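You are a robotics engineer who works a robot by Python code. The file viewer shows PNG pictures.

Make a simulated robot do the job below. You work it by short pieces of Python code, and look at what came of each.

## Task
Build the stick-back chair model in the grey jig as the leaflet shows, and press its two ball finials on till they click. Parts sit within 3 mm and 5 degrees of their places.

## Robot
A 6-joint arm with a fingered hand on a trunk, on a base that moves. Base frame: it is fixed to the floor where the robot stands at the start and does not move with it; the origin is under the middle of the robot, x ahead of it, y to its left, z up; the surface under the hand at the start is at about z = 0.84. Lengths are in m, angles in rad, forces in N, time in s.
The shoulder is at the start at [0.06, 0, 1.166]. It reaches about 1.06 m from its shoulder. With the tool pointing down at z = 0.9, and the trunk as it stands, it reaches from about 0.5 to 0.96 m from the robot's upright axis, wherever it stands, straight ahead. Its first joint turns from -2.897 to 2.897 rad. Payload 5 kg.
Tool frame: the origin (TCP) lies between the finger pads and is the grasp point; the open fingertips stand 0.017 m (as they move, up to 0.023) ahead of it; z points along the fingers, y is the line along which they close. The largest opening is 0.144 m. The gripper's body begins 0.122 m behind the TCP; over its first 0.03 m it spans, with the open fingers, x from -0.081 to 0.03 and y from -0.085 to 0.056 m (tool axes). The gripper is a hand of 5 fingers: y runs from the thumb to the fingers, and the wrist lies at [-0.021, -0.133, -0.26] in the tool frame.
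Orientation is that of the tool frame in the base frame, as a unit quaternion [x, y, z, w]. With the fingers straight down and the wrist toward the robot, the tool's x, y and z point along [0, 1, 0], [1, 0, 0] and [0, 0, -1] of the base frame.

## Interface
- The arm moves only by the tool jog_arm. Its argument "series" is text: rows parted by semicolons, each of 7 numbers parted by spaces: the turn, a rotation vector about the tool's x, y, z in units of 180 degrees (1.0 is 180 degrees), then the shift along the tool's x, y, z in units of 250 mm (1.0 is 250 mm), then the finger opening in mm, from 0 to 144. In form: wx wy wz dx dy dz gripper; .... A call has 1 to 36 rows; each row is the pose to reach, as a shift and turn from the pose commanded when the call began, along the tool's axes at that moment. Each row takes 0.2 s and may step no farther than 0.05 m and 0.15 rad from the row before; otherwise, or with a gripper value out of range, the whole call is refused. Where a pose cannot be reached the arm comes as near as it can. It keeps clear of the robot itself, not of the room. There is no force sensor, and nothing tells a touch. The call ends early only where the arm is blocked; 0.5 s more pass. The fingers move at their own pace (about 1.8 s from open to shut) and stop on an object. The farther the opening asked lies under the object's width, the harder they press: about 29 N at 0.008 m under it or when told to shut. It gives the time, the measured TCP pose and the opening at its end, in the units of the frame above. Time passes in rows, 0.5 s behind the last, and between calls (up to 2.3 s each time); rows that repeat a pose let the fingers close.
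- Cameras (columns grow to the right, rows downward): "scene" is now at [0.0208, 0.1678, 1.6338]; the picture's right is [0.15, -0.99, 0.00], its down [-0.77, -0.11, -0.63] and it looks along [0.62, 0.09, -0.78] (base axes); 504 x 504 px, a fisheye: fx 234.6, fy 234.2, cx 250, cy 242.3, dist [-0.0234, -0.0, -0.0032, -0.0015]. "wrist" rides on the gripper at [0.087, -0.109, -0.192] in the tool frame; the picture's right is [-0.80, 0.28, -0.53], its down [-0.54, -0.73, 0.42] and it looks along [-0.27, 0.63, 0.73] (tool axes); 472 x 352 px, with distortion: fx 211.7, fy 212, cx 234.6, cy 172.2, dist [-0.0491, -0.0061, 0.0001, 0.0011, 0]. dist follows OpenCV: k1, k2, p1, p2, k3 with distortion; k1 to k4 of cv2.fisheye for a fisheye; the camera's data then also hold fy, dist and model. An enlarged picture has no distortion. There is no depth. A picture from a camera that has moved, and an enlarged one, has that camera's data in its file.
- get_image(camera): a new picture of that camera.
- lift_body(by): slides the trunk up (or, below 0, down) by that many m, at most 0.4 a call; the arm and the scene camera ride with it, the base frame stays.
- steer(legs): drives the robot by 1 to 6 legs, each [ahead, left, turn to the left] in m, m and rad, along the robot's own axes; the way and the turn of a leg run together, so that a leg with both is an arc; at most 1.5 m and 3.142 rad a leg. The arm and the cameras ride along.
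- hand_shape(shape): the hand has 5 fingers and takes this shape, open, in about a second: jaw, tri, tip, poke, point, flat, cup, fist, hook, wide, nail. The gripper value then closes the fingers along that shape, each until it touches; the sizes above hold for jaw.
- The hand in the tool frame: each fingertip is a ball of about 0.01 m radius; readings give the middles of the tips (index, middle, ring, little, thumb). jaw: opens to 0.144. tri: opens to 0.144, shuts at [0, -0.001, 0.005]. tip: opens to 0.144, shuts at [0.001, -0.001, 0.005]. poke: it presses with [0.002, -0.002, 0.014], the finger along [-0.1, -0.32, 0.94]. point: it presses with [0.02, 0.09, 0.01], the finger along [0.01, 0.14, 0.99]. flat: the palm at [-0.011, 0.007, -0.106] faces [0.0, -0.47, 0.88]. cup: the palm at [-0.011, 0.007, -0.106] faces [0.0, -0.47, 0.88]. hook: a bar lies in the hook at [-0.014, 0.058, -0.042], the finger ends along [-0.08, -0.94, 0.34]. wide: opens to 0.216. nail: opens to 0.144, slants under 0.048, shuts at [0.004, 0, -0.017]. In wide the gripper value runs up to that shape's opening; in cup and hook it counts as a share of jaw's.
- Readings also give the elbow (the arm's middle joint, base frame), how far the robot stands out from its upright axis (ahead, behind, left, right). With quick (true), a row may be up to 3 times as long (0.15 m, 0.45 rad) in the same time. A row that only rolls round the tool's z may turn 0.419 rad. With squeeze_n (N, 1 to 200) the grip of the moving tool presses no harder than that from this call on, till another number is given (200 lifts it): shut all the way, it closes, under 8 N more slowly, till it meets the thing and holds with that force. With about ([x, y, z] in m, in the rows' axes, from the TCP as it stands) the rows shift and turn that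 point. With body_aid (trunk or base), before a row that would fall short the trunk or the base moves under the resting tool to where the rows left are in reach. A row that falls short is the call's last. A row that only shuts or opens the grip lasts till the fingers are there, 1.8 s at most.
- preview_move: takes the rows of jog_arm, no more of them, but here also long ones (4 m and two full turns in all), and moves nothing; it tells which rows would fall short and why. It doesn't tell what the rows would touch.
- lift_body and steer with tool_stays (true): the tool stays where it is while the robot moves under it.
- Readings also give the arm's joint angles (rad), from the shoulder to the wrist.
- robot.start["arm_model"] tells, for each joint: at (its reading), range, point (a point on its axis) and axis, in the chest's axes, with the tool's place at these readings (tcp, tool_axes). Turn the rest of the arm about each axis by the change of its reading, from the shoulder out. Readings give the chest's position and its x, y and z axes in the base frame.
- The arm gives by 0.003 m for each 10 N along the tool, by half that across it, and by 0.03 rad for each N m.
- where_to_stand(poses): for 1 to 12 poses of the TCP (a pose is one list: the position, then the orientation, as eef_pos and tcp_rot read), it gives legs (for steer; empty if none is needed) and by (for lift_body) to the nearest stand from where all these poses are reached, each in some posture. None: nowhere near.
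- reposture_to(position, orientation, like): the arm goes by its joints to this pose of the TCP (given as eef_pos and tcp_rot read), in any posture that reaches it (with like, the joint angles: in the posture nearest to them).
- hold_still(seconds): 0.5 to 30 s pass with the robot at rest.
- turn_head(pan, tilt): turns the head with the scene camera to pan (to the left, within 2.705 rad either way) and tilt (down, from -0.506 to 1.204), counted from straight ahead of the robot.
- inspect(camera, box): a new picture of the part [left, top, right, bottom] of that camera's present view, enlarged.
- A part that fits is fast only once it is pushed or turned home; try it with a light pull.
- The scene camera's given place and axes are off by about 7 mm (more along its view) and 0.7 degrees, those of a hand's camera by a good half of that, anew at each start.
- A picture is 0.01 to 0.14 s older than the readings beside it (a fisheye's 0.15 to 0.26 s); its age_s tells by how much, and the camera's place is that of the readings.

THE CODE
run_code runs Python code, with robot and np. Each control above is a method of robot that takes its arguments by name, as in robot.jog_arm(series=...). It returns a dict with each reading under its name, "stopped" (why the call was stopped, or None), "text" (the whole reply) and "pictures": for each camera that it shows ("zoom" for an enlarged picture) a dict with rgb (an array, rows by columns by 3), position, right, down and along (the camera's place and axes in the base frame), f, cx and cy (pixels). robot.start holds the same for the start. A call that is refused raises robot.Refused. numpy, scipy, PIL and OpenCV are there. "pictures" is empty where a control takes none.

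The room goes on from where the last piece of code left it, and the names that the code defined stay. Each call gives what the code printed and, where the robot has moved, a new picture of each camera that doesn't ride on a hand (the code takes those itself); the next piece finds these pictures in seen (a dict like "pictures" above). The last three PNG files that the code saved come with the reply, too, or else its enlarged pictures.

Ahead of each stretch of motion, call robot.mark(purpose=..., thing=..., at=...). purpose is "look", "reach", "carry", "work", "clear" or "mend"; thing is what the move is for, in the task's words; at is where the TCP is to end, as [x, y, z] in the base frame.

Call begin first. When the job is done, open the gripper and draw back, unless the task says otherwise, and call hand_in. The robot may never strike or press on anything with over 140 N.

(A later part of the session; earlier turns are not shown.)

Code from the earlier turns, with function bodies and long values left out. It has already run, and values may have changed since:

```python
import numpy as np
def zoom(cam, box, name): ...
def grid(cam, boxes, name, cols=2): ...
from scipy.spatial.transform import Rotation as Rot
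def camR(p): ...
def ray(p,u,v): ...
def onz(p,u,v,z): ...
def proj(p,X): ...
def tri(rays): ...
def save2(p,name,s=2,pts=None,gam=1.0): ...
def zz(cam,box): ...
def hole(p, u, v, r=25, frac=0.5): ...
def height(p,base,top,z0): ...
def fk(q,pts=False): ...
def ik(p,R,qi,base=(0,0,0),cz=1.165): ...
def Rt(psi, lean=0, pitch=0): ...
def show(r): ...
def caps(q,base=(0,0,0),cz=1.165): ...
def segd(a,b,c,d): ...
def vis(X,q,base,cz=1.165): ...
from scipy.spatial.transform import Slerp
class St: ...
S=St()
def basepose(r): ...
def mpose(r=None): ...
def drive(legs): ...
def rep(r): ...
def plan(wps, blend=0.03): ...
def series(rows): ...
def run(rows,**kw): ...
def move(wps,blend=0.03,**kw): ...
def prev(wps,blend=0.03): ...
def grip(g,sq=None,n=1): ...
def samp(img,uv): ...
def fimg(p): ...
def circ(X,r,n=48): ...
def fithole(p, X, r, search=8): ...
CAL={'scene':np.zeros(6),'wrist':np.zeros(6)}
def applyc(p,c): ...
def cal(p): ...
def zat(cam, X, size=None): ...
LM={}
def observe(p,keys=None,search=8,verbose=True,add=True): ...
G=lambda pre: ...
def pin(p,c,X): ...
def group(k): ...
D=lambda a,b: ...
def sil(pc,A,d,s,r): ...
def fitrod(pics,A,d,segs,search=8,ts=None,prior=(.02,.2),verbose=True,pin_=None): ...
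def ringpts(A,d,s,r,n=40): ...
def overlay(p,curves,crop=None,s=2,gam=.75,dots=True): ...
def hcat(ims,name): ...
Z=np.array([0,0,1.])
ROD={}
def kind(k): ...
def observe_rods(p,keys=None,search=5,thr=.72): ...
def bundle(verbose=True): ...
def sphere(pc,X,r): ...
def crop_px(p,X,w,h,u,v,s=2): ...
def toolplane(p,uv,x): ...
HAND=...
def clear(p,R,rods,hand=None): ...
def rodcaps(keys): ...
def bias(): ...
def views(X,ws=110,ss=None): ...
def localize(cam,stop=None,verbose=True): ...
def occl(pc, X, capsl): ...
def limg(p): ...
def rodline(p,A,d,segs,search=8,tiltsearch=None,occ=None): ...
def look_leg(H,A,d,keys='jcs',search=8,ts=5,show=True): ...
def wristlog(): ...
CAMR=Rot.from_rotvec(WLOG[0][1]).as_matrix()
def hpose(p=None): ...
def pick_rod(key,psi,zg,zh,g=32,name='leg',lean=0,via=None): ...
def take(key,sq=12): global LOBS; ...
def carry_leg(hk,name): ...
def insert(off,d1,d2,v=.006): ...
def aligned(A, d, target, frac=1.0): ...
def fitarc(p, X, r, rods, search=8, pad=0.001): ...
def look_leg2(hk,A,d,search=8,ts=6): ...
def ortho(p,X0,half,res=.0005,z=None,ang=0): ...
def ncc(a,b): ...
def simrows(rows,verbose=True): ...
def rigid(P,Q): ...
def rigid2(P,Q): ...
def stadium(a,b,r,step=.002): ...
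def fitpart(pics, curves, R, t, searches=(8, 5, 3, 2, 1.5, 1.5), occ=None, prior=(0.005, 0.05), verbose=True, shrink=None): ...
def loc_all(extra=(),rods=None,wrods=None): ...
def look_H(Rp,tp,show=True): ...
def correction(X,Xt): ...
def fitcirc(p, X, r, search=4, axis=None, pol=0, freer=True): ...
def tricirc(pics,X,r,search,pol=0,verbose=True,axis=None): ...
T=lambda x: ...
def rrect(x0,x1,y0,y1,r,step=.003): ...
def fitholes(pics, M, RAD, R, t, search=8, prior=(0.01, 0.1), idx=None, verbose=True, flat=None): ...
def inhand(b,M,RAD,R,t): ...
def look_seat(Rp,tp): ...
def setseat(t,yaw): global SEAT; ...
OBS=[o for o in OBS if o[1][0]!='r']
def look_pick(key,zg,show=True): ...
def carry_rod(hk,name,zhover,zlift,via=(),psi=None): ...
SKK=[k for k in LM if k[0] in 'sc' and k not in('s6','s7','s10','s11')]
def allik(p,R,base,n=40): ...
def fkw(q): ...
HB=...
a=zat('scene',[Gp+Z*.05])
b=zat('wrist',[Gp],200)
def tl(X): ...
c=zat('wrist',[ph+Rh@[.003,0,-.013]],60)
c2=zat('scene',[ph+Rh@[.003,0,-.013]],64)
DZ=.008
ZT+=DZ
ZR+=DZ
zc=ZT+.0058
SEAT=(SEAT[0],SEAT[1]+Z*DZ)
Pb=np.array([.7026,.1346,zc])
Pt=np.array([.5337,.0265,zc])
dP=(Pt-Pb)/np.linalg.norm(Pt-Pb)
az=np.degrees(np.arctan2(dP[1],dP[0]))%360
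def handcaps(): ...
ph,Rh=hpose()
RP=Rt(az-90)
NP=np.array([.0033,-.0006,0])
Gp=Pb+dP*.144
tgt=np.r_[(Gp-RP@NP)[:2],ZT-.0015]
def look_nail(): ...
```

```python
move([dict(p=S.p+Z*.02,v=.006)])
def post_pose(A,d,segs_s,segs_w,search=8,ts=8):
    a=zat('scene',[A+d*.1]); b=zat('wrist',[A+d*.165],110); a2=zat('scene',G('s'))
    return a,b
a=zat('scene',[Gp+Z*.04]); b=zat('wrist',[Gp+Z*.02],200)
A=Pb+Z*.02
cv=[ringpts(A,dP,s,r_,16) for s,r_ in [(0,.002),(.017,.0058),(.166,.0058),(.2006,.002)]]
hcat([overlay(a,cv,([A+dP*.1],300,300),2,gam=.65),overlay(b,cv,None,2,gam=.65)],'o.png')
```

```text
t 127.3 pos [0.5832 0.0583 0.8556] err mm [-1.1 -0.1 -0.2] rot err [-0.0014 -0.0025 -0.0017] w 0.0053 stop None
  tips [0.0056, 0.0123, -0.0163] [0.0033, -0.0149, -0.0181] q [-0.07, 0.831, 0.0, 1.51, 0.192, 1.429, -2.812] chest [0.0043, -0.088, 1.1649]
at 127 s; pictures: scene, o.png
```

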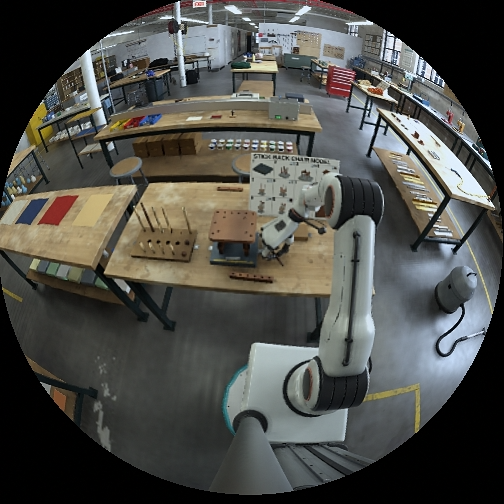

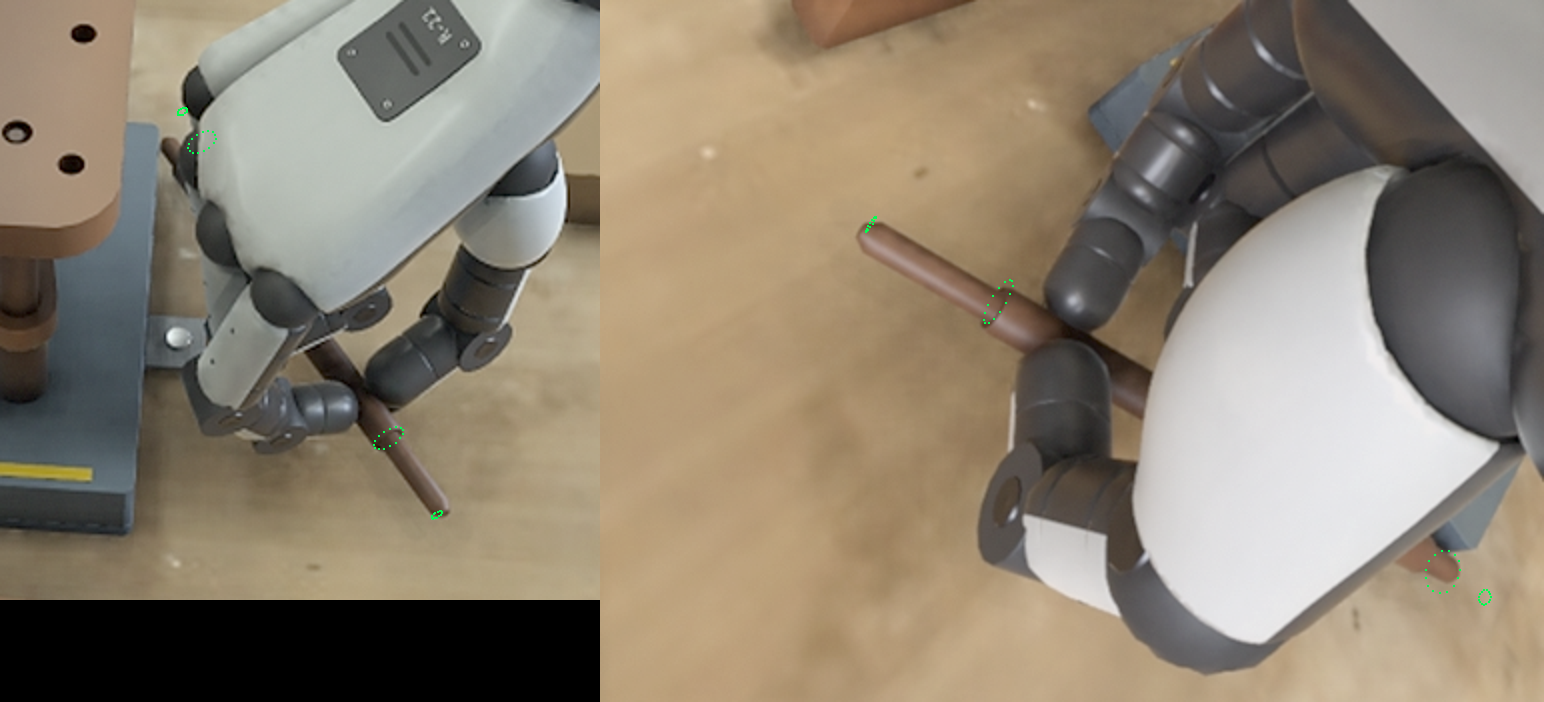

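```python
psi0=az-90; NP=np.array([.004,-.0013,-.0165])
def pose_at(X,R): return dict(p=np.array(X)-R@NP,R=R)
X0=S.p+S.R@NP
wp=[dict(pose_at(X0+[0,-.012,.05],Rt(psi0)),v=.012,b=.02),dict(pose_at([.60,.03,ZT+.128],Rt(psi0,14)),v=.012)]
simrows(plan(wp)); move(wp)
X=S.p+S.R@NP
a=zat('scene',[X-Z*.03]); b=zat('wrist',[X-Z*.03],230)
hcat([overlay(a,[],None,2,gam=.7),overlay(b,[],None,2,gam=.7)],'o.png')
```

```text
rows 12 max joint step 0.07 max err 0.0 end [-0.07  0.89  0.    1.17 -0.19  1.97 -2.73] min|j6| 1.46 j4 1.17 1.51 j7 -2.81 -2.73
t 130.1 pos [0.5963 0.0304 0.9529] err mm [-2.9 -0.6  0.4] rot err [-0.0003  0.002  -0.0018] w 0.0052 stop None
  tips [0.0056, 0.0123, -0.0163] [0.0035, -0.0152, -0.0173] q [-0.068, 0.88, 0.0, 1.187, -0.183, 1.955, -2.73] chest [0.0047, -0.088, 1.1649]
at 130 s; pictures: scene, o.png
```

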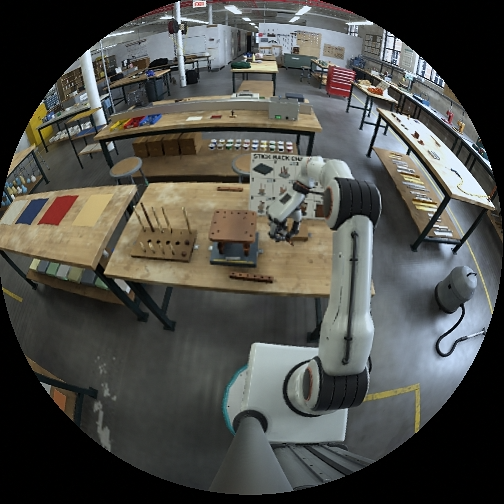

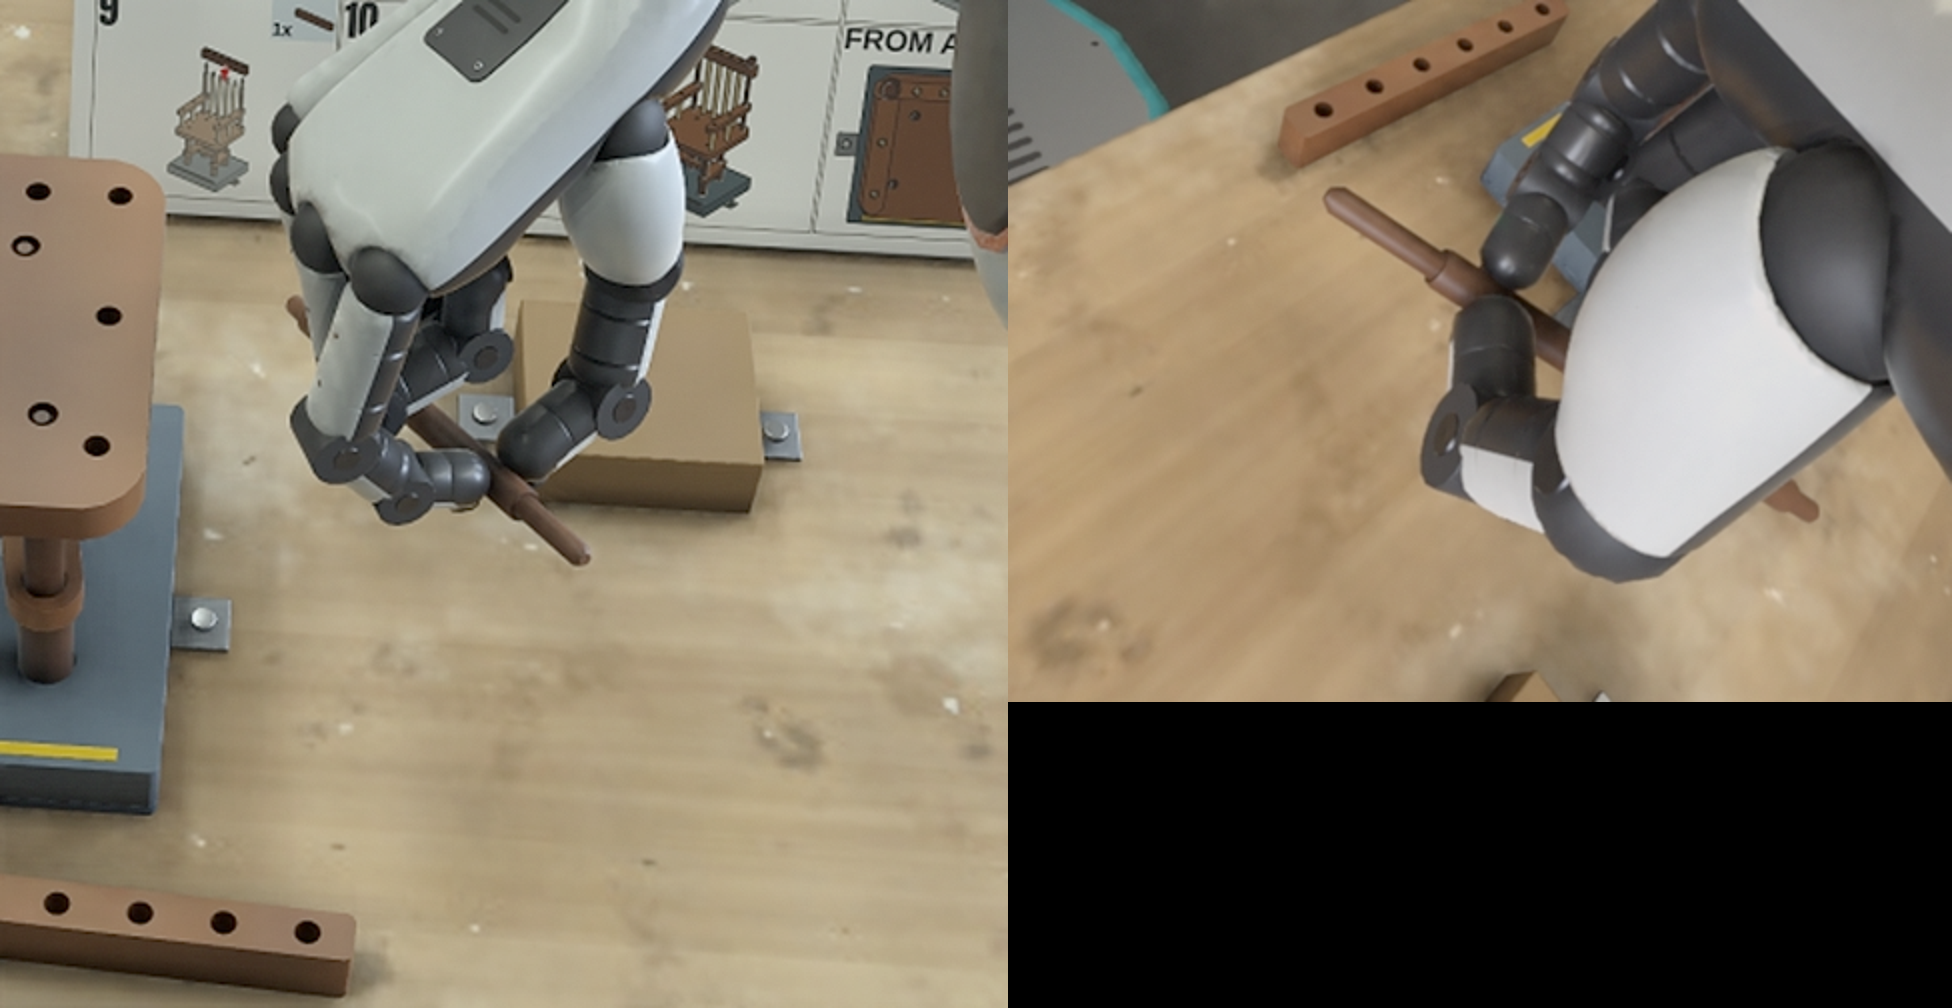

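```python
a2=zat('scene',G('s')); b3=zat('wrist',G('c'),150); a3=zat('scene',G('c'))
for p in (a2,a3,b3): observe(p,SKK,search=8,verbose=False)
localize('scene');localize('wrist');ph,Rh=hpose()
Tt,e1=tri([ray(cal(a),587/2,561/2),ray(cal(b),318/2,192/2)]); Tb,e2=tri([ray(cal(a),291/2,300/2),ray(cal(b),809/2,515/2)]); print(Tt,Tb,e1,e2,np.linalg.norm(Tt-Tb))
dT=(Tt-Tb)/np.linalg.norm(Tt-Tb); PA=Rh.T@(Tb-ph); PDi=Rh.T@dT; print('in tool: bottom',PA,'dir',PDi,'lean',np.degrees(np.arctan2(PDi[0],-PDi[2])),'at pinch',PA+PDi*((NP-PA)@PDi),(NP-PA)@PDi)
def upright(psi,d_tool):
    L=np.degrees(np.arctan2(d_tool[0],-d_tool[2])); R=Rt(psi,L); dw=R@d_tool; return Rot.from_rotvec(np.cross(dw,Z)).as_matrix()@R
H=LM['s5']; Rf=upright(25,PDi); pf=H+Z*.022-Rf@PA; print(pf,Rf)
mid=upright(70,PDi); mid=Slerp([0,1],Rot.from_matrix([S.R,Rf]))(.55).as_matrix()
wp=[dict(p=[.61,.0,1.07],R=Slerp([0,1],Rot.from_matrix([S.R,Rf]))(.4).as_matrix(),v=.03,b=.05),dict(p=[.64,.04,1.20],R=Rf,v=.03,b=.04),dict(p=pf+Z*.025,v=.025,b=.015),dict(p=pf,v=.01)]
rows=plan(wp); simrows(rows)
for p,R,g in rows[::2]: 
    P=p+HB@R.T; print(p,'tip',p+R@PA,'low',P[:,2].min().round(3),'maxy',P[:,1].max().round(3))
```

```text
loc scene 17 0 [-0.0009  0.0004  0.0003  0.0008  0.0009  0.0002] rms 0.2 max 0.59
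 loc wrist 6 0 [ 0.0023  0.0012  0.0002 -0.0005  0.0019 -0.0008] rms 0.04 max 0.07
[0.5524 0.0006 0.9792] [0.7121 0.1057 0.9138] [0.000265781156614218, 0.0002657811566142793] [0.0003629703354836603, 0.0003629703354834917] 0.20206699702831524
in tool: bottom [-0.141   0.0012  0.0015] dir [ 0.9963 -0.0157 -0.0851] lean 85.11981367289121 at pinch [ 0.0045 -0.0011 -0.0109] 0.14602144854231114
[0.6643 0.1756 1.165 ] [[-0.0218  0.9062 -0.4223]
 [ 0.0837  0.4226  0.9025]
 [ 0.9963 -0.0157 -0.0851]]
rows 31 max joint step 0.09 max err 0.0 end [ 0.06  0.7   0.    1.6   1.11  1.68 -1.27] min|j6| 1.68 j4 0.87 1.61 j7 -2.73 -1.23
[0.5998 0.0294 0.9586] tip [0.7153 0.1007 0.9204] low 0.935 maxy 0.12
[0.6021 0.0227 0.9839] tip [0.7207 0.0806 0.9343] low 0.962 maxy 0.101
[0.6045 0.0158 1.0101] tip [0.7231 0.06   0.948 ] low 0.989 maxy 0.08
[0.607  0.0095 1.0363] tip [0.7224 0.0406 0.9615] low 1.017 maxy 0.062
[0.6104 0.0068 1.0622] tip [0.7194 0.0259 0.9748] low 1.044 maxy 0.055
[0.614  0.0076 1.0836] tip [0.7136 0.0161 0.9842] low 1.059 maxy 0.05
[0.6178 0.0108 1.1031] tip [0.7054 0.0105 0.9926] low 1.066 maxy 0.046
[0.6221 0.0161 1.1224] tip [0.6955 0.0091 1.0022] low 1.075 maxy 0.043
[0.6265 0.0221 1.1417] tip [0.6839 0.0106 1.0134] low 1.085 maxy 0.04
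[0.631 0.028 1.161] tip [0.6711 0.0145 1.0265] low 1.096 maxy 0.046
[0.6354 0.0355 1.1781] tip [0.6574 0.0225 1.0394] low 1.108 maxy 0.056
[0.6395 0.0466 1.1897] tip [0.6435 0.0365 1.0491] low 1.116 maxy 0.068
[0.6495 0.0929 1.1961] tip [0.653  0.0829 1.0555] low 1.122 maxy 0.115
[0.6583 0.142  1.1925] tip [0.6618 0.132  1.0519] low 1.118 maxy 0.164
[0.6641 0.1747 1.1834] tip [0.6676 0.1647 1.0428] low 1.109 maxy 0.196
[0.6643 0.1756 1.165 ] tip [0.6678 0.1656 1.0244] low 1.091 maxy 0.197
at 130 s; pictures: 395_zoom.png, 396_zoom.png, 397_zoom.png
```

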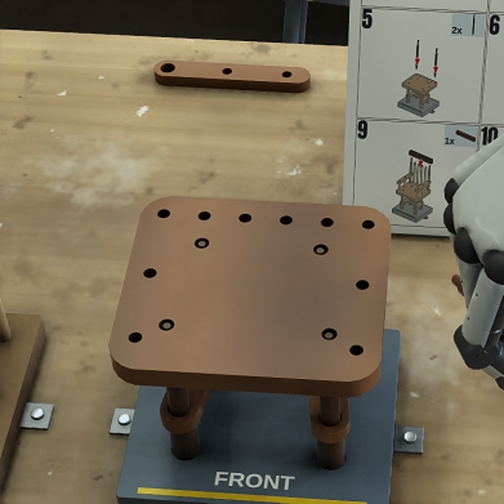

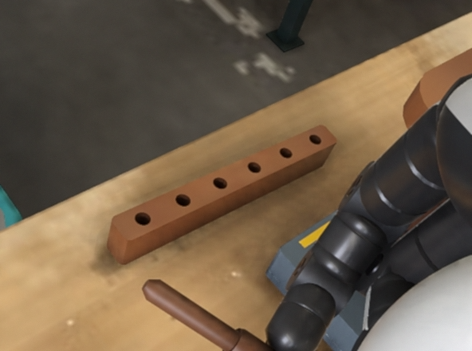

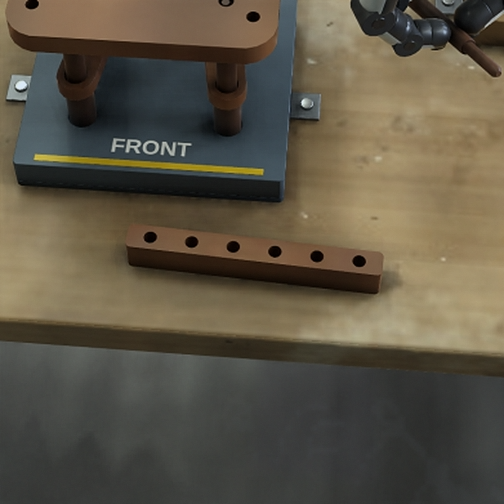

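```python
robot.mark(purpose='mend',thing='fallen back post',at=list(pf-Z*.04))
r=run(rows)
a=zat('scene',[H+Z*.1]); b=zat('wrist',[H+Z*.1],330); 
save2(a,'o.png',gam=.8); save2(b,'o2.png',gam=.8)
```

```text
t 136.9 pos [0.6618 0.1767 1.1634] err mm [-2.5  1.1 -1.6] rot err [ 0.0059 -0.0057  0.0013] w 0.0047 stop None
  tips [0.0054, 0.0118, -0.0161] [0.0035, -0.0152, -0.0173] q [0.054, 0.698, 0.0, 1.6, 1.114, 1.684, -1.279] chest [0.0045, -0.0882, 1.1649]
at 137 s; pictures: scene, o.png, o2.png
```

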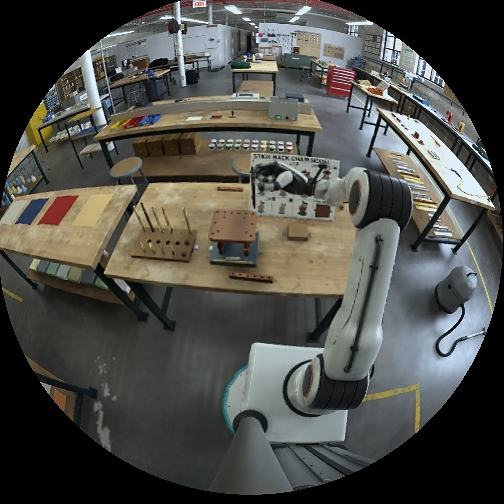

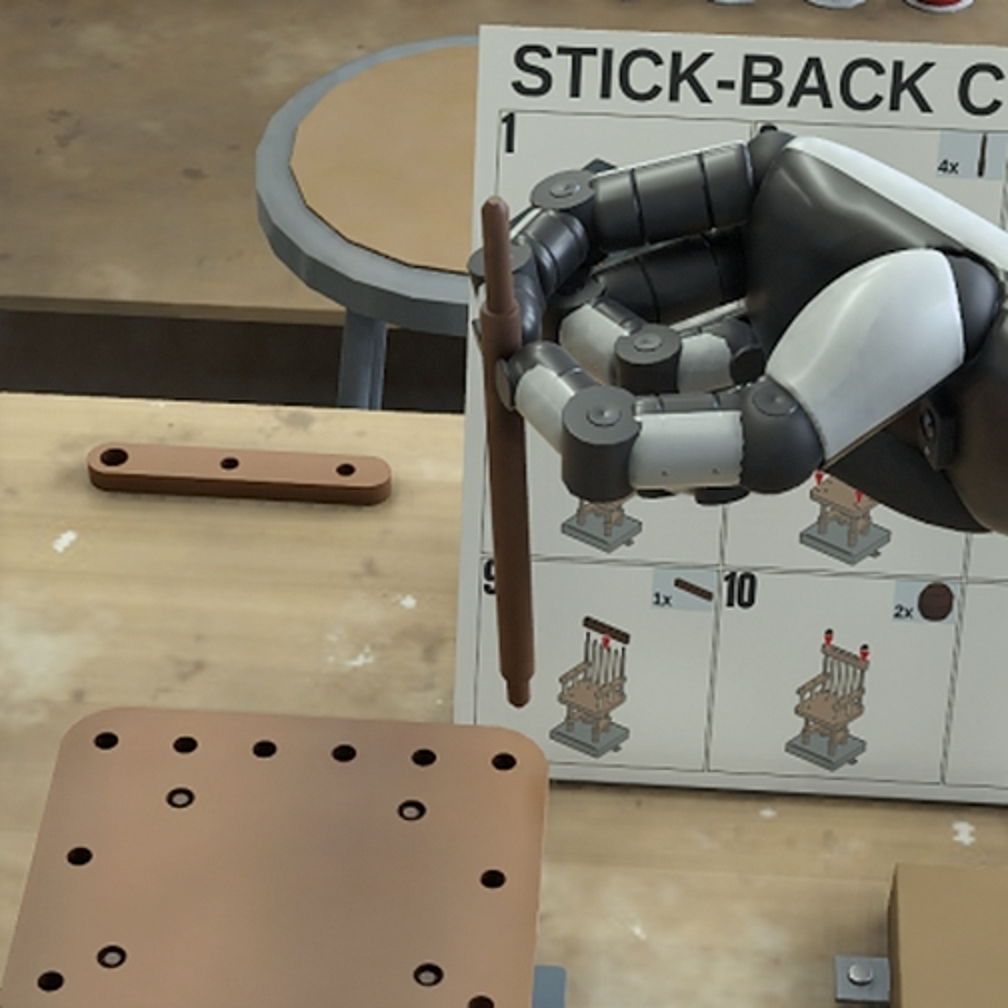

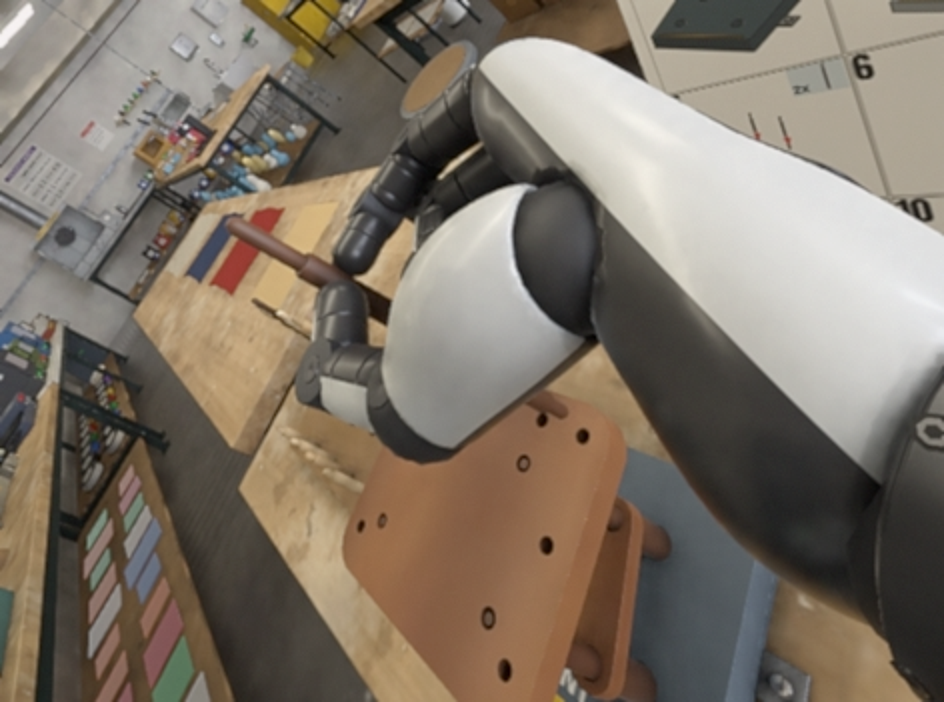

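```python
SEATK=[f's{i}' for i in (0,1,2,3,4,5,8,9,12,13)]; FREE=set(SEATK)
POSTF=[(.005,.014,.0037),(.019,.164,.0058),(.17,.194,.0037)]
def look_rod(hk,A,d,segs,wsegs=None,L=.2,search=8,ts=6,wsize=110,show=True,marks=None,ssize=None):
    H=LM[hk]; a=zat('scene',[H+Z*L*.35],ssize); b=zat('wrist',[A+d*L*.45],wsize); b2=zat('wrist',[H+Z*.008],80); b3=zat('wrist',[LM['s7'],LM['s6'],LM['s11'],LM['s10']],170); a2=zat('scene',G('s'))
    for p in (a,a2,b2,b3): observe(p,sorted(FREE),search=9,verbose=False)
    localize('scene');localize('wrist')
    sg={0:segs,1:wsegs or segs}
    A,d,ms=fitrod([a,b],A,d,sg,search=search,ts=ts,verbose=False); A,d,ms=fitrod([a,b],A,d,sg,search=3,ts=2)
    hs=[[o for o in OBS if o[0] is p and o[1]==hk] for p in (a,b2)]
    if all(hs): Hm,e=tri([ray(cal(p),*h[0][2]) for p,h in zip((a,b2),hs)]); print('hole seen - model',(Hm-H)*1000)
    off=A+d*(H[2]-A[2])/d[2]-H; print('foot offset mm',(A-H)*1000,'axis at rim',off[:2]*1000)
    cv=[ringpts(A,d,s,r_,16) for s,r_ in (marks or [(0,.0018),(.017,.0058),(.166,.0058),(.2006,.0018)])]+[circ(H,.00415,20)]
    if show: hcat([overlay(a,cv,([A,A+L*d],130,330),2),overlay(a,cv,([H+Z*.01],70,80),8),overlay(b2,cv,([H+Z*.01],200,210),3)],'o.png')
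    return A,d,(A-H)*[1,1,0]
ph,Rh=hpose(); A=ph+Rh@PA; d=Rh@PDi
WS=[(.005,.014,.0037),(.019,.026,.0058),(.153,.164,.0058),(.17,.194,.0037)]
A,d,off=look_rod('s5',A,d,POSTF,WS,wsize=200,search=10,ts=8)
```

```text
loc scene 20 0 [-0.0005 -0.0001 -0.0004  0.0001  0.0002  0.0023] rms 0.1 max 0.22
 loc wrist 4 0 [-0.0025  0.0007  0.0013  0.0007 -0.0011  0.0008] rms 0.07 max 0.13
rod [0.6727 0.1611 1.0218] tilt deg [-3.19  2.44] res mm [-0.  0.  0. -0.] [s dD+0.0 in0.87 off-0.0,0.0] [w dD+0.2 in0.98 off0.0,0.0]
foot offset mm [ 4.9368 -4.5423 19.412 ] axis at rim [ 6.0219 -5.3718]
at 137 s; pictures: o.png
```

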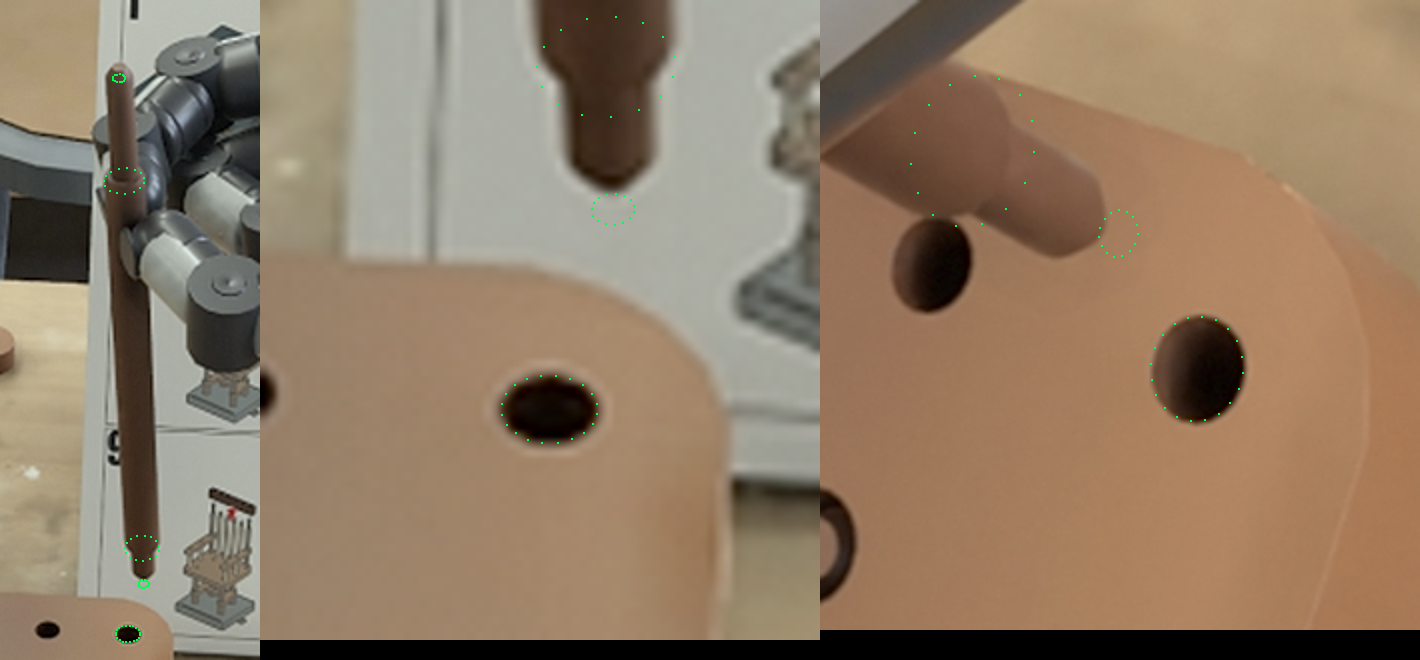

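```python
A=A+d*.003
p,R=aligned(A,d,H+Z*.005)
move([dict(p=p+Z*.006,R=R,v=.007,b=.003),dict(p=p,v=.004)])
A,d,off=look_rod('s5',H+Z*.005,Z,POSTF,WS,wsize=200,search=8,ts=6)
```

```text
t 138.2 pos [0.6657 0.1737 1.1488] err mm [-1.6 -0.3  0.2] rot err [ 0.0006 -0.0029  0.0038] w 0.0047 stop None
  tips [0.0054, 0.0118, -0.0161] [0.0035, -0.0152, -0.0173] q [0.058, 0.75, 0.0, 1.588, 1.117, 1.719, -1.276] chest [0.0046, -0.0882, 1.1649]
 loc scene 20 0 [-0.0005  0.     -0.0005  0.0001  0.0001  0.0024] rms 0.1 max 0.23
 loc wrist 2 0 [-0.0024  0.0011  0.0013 -0.0002 -0.0004 -0.0002] rms 0.16 max 0.24
rod [0.6679 0.1633 1.0074] tilt deg [-0.33  0.49] res mm [ 0. -0. -0.  0.] [s dD+0.0 in0.89 off-0.0,-0.0] [w dD+0.3 in0.98 off-0.0,0.0]
foot offset mm [ 0.152  -2.2599  5.0003] axis at rim [ 0.1811 -2.3028]
at 138 s; pictures: scene, o.png
```

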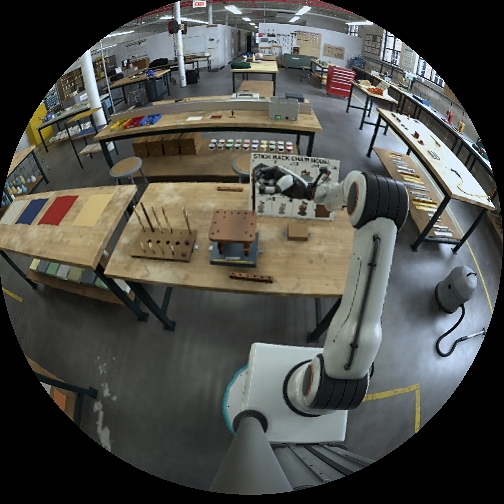

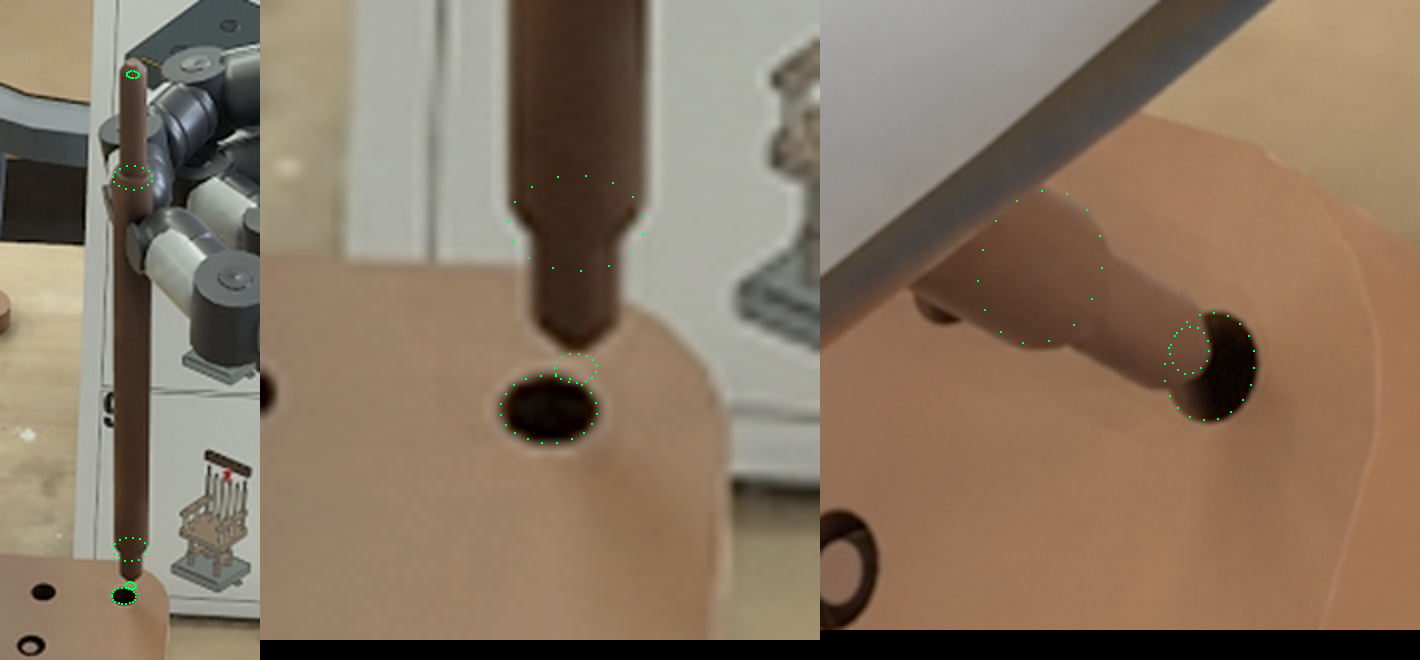

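```python
r=robot.get_image(camera='scene'); print(r['text'][:400]); print(r['pictures']['scene']['age_s'])
A,d,off=look_rod('s5',A,d,POSTF,WS,wsize=200,search=8,ts=6)
```

```text
taken
0.246
 loc scene 40 0 [-0.0007 -0.     -0.0004  0.0001  0.0002  0.0025] rms 0.11 max 0.32
 loc wrist 4 0 [-0.0025  0.0013  0.0015 -0.0003 -0.0002 -0.0005] rms 0.09 max 0.17
rod [0.6677 0.1634 1.0074] tilt deg [-0.3  0.5] res mm [ 0. -0.  0. -0.] [s dD+0.0 in0.89 off0.0,-0.0] [w dD+0.3 in0.95 off-0.0,-0.0]
foot offset mm [-0.06   -2.2264  4.9988] axis at rim [-0.0334 -2.2697]
at 138 s; pictures: o.png
```

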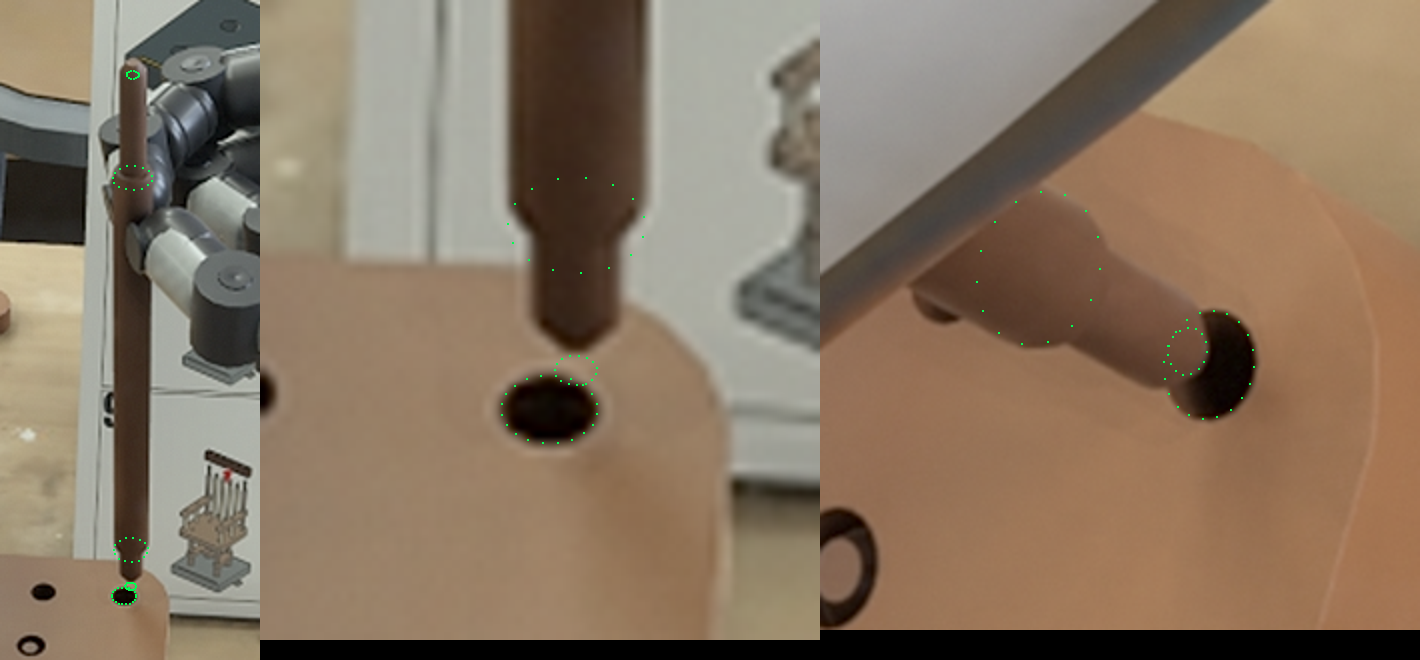

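```python
def move(wps,blend=0.03,settle=0,**kw):
    rows=plan(wps,blend); return run(rows+[rows[-1]]*settle,**kw)
move([dict(p=S.p-off-Z*.003,v=.003)],settle=1)
A,d,off=look_rod('s5',H+Z*.002,d,POSTF,WS,wsize=200,search=6,ts=5)
```

```text
t 138.9 pos [0.6652 0.1759 1.1454] err mm [-2.2 -0.4 -0.2] rot err [ 0.001  -0.0049  0.0019] w 0.0047 stop None
  tips [0.0054, 0.0118, -0.0161] [0.0035, -0.0152, -0.0173] q [0.054, 0.756, 0.0, 1.587, 1.121, 1.716, -1.279] chest [0.0046, -0.0881, 1.1649]
 loc scene 20 0 [-0.0005  0.     -0.0005  0.0002  0.0002  0.0024] rms 0.1 max 0.21
 loc wrist 2 0 [-0.0013  0.0008  0.0014  0.0006  0.0008 -0.0006] rms 0.19 max 0.3
rod [0.6682 0.1637 1.0044] tilt deg [-0.38  0.97] res mm [ 0.  0. -0.  0.] [s dD-0.0 in0.87 off-0.0,0.0] [w dD+0.3 in1.00 off-0.0,0.0]
foot offset mm [ 0.3924 -1.9293  2.0189] axis at rim [ 0.4058 -1.9635]
at 139 s; pictures: scene, o.png
```

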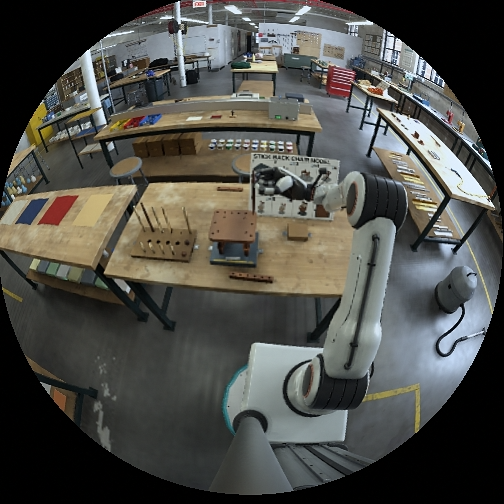

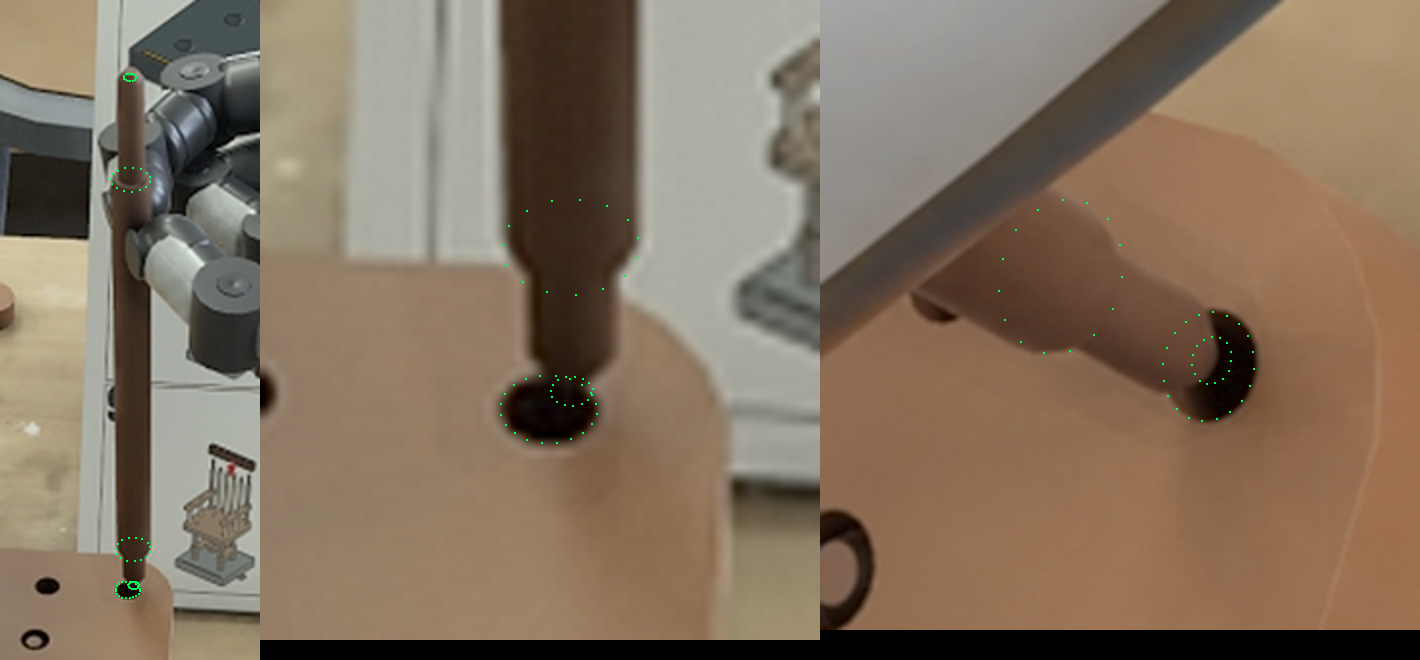

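```python
def rest(s=.5):
    r=robot.hold_still(seconds=s); S.last=r; rep(r); return r
rest()
A,d,off=look_rod('s5',H+Z*.002,d,POSTF,WS,wsize=200,search=6,ts=5)
```

```text
t 139.4 pos [0.6653 0.1757 1.1456] err mm [-2.1 -0.6 -0. ] rot err [-0.0018 -0.0066  0.0008] w 0.0047 stop None
  tips [0.0054, 0.0118, -0.0161] [0.0035, -0.0152, -0.0173] q [0.054, 0.756, 0.0, 1.587, 1.121, 1.716, -1.279] chest [0.0045, -0.0882, 1.1649]
 loc scene 18 0 [-0.0005  0.0001 -0.0004  0.0002  0.      0.0024] rms 0.1 max 0.18
 loc wrist 2 0 [-0.0013  0.0008  0.0015  0.0006  0.0008 -0.0007] rms 0.2 max 0.33
rod [0.6684 0.1649 1.0044] tilt deg [-0.39  0.99] res mm [-0.  0.  0. -0.] [s dD+0.2 in0.87 off-0.0,0.0] [w dD+0.3 in0.98 off0.0,0.0]
foot offset mm [ 0.5708 -0.7151  2.0159] axis at rim [ 0.5844 -0.75  ]
at 139 s; pictures: scene, o.png
```

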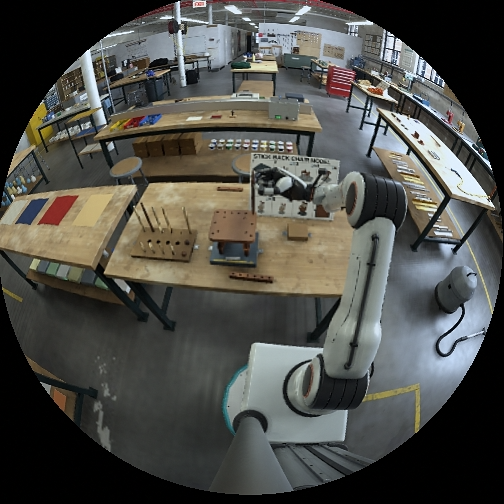

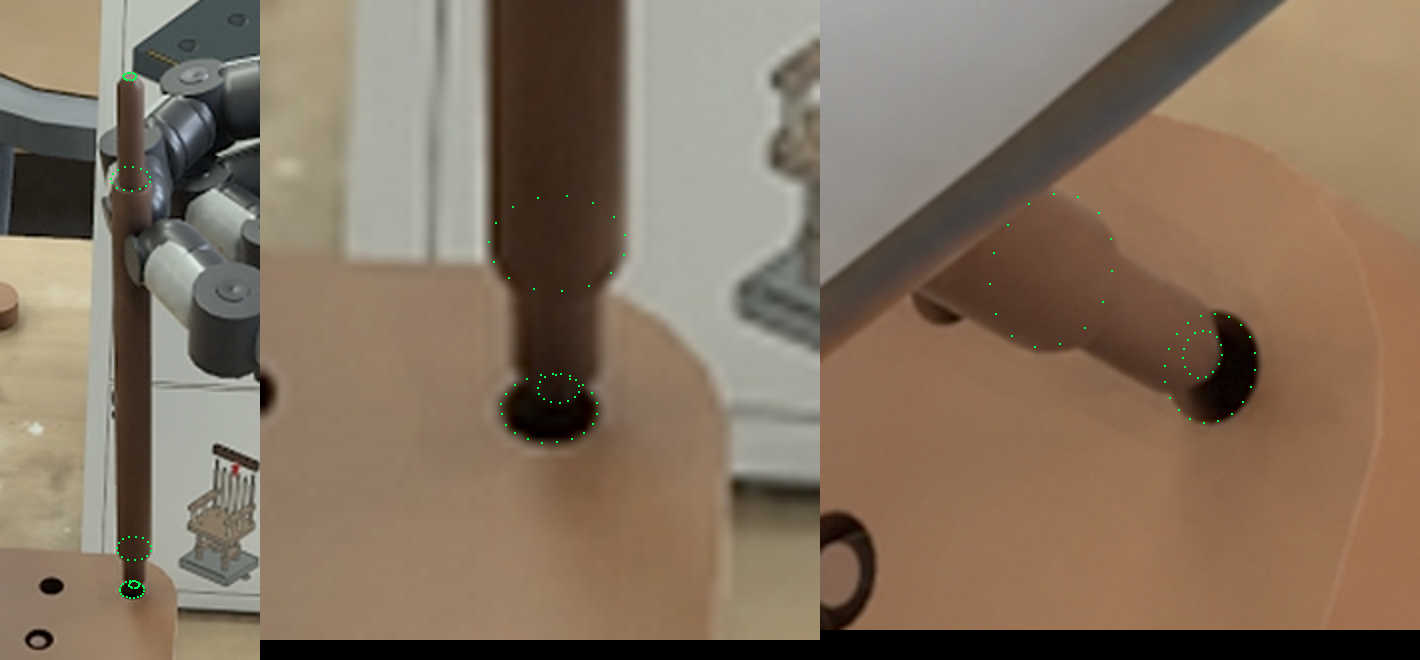

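```python
def feed(A,d,H,sp,depth,v=.004,first=.004):
    off=(A-H)*[1,1,0]; top=(A+d*sp-H)*[1,1,0]; h=A[2]-H[2]; p0=S.p.copy()
    move([dict(p=p0-off-Z*max(h-.001,.0005),v=.002,b=0),dict(p=p0-off-Z*(h+first),v=.003,b=0),dict(p=p0-top-Z*(h+depth),v=v)]); rest()
feed(A,d,H,.146,.0168)
FREE.discard('s5')
A,d,off=look_rod('s5',H-Z*.017,Z,POSTF[1:],WS[1:],wsize=200,search=6,ts=5)
```

```text
t 141.0 pos [0.6668 0.1741 1.1264] err mm [-1.  -0.3 -0.4] rot err [ 0.001  -0.0049  0.0019] w 0.0047 stop None
  tips [0.0054, 0.0118, -0.0161] [0.0035, -0.0152, -0.0173] q [0.058, 0.792, 0.0, 1.578, 1.121, 1.723, -1.309] chest [0.0044, -0.0882, 1.165]
t 141.5 pos [0.6668 0.1742 1.1263] err mm [-1.  -0.2 -0.5] rot err [-0.0018 -0.0066  0.0008] w 0.0047 stop None
  tips [0.0054, 0.0118, -0.0161] [0.0035, -0.0152, -0.0173] q [0.058, 0.792, 0.0, 1.578, 1.121, 1.721, -1.309] chest [0.0044, -0.0883, 1.1649]
 loc scene 18 0 [-0.0001  0.0003 -0.0004  0.0004 -0.0003  0.0004] rms 0.1 max 0.19
 loc wrist 3 0 [-0.0021  0.0014  0.0022 -0.0007  0.     -0.0002] rms 0.18 max 0.26
rod [0.6688 0.1655 0.9854] tilt deg [-0.14  0.02] res mm [-0.  0.  0. -0.] [s dD+0.0 in0.90 off0.0,0.0] [w dD+0.3 in0.95 off0.0,0.0]
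foot offset mm [  1.0522  -0.1078 -17.    ] axis at rim [ 1.0117 -0.1017]
at 142 s; pictures: scene, o.png
```

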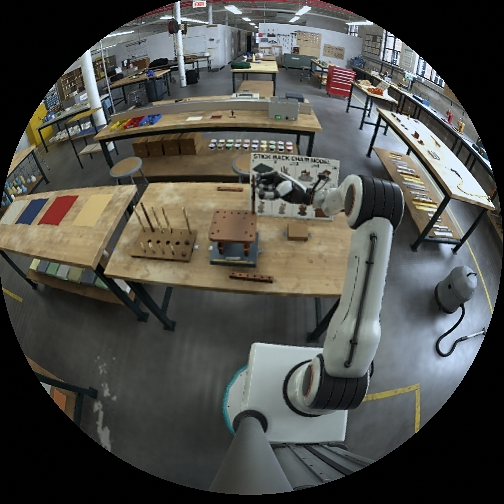

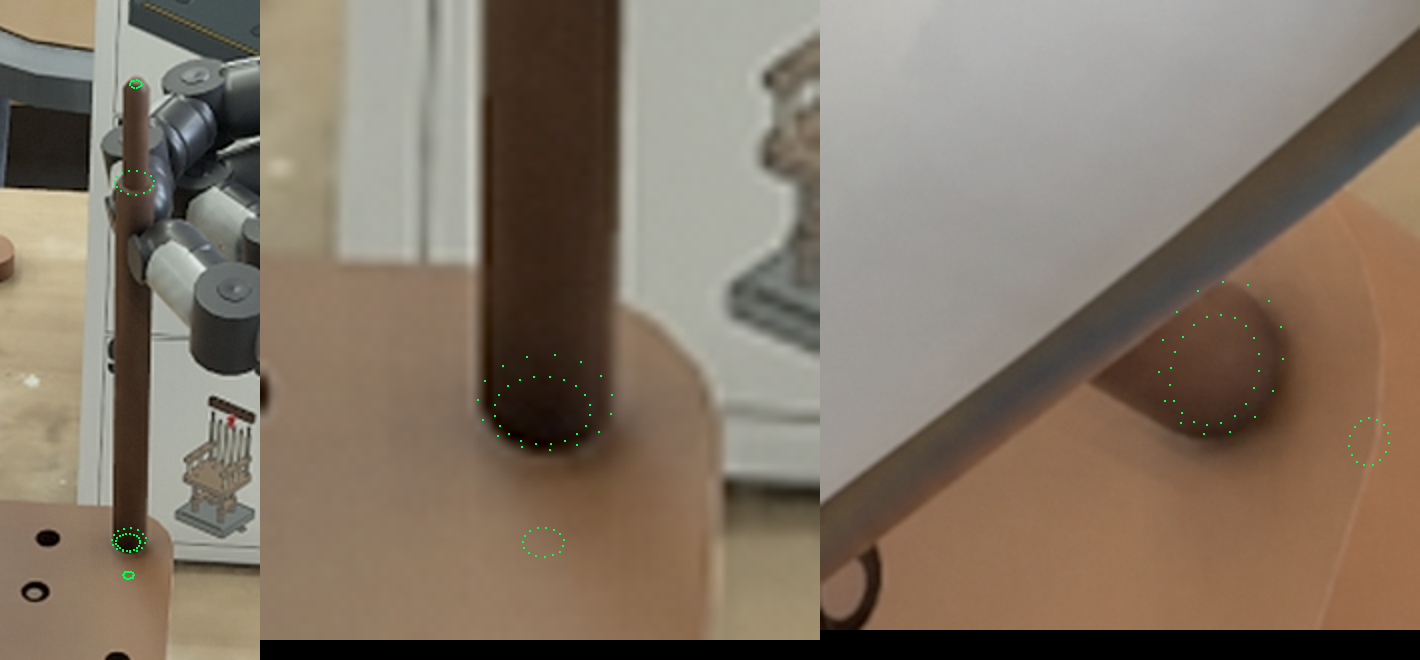

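```python
robot.mark(purpose='clear',thing='first back post',at=[.60,.11,1.25])
grip(30,n=2)
back=S.p-S.R[:,2]*.05; R53=Rt(-53,10)
wp=[dict(p=back,v=.018,b=.015),dict(p=[.635,.07,1.20],R=Slerp([0,1],Rot.from_matrix([S.R,R53]))(.35).as_matrix(),b=.04),dict(p=[.60,.11,1.255],R=R53)]
rows=plan(wp); simrows(rows)
print([round(min(segd(p+R@np.array(u),p+R@np.array(v),H,H+Z*.184)-r_-.006 for u,v,r_ in HAND+[([-.015,.045,-.045],[-.065,.02,-.06],.013)]),3) for p,R,g in rows])
run(rows)
a=zat('scene',[H+Z*.07]); b=zat('wrist',[H+Z*.07],200); a2=zat('scene',G('s'))
hcat([overlay(a,[],None,1),overlay(b,[],None,1)],'o.png')
```

```text
t 143.2 pos [0.6664 0.175  1.1263] err mm [-1.4  0.6 -0.5] rot err [-0.0018 -0.0066  0.0008] w 0.0302 stop None
  tips [0.003, 0.0257, -0.0155] [0.0034, -0.0261, -0.0181] q [0.058, 0.792, 0.0, 1.578, 1.121, 1.721, -1.309] chest [0.0045, -0.0882, 1.1649]
rows 19 max joint step 0.35 max err 0.0 end [-0.58  0.09  0.    1.59 -1.12  1.55  1.24] min|j6| 0.72 j4 1.49 1.98 j7 -1.3 1.24
[np.float64(0.005), np.float64(0.007), np.float64(0.019), np.float64(0.023), np.float64(0.026), np.float64(0.034), np.float64(0.046), np.float64(0.056), np.float64(0.061), np.float64(0.064), np.float64(0.067), np.float64(0.069), np.float64(0.072), np.float64(0.074), np.float64(0.077), np.float64(0.081), np.float64(0.085), np.float64(0.088), np.float64(0.089)]
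t 147.5 pos [0.5988 0.1097 1.2549] err mm [-1.2 -0.3 -0.1] rot err [ 0.0017 -0.0022 -0.0023] w 0.0302 stop None
  tips [0.003, 0.0257, -0.0155] [0.0034, -0.0261, -0.0181] q [-0.574, 0.082, 0.0, 1.6, -1.115, 1.552, 1.239] chest [0.0023, -0.087, 1.1656]
at 147 s; pictures: scene, o.png
```

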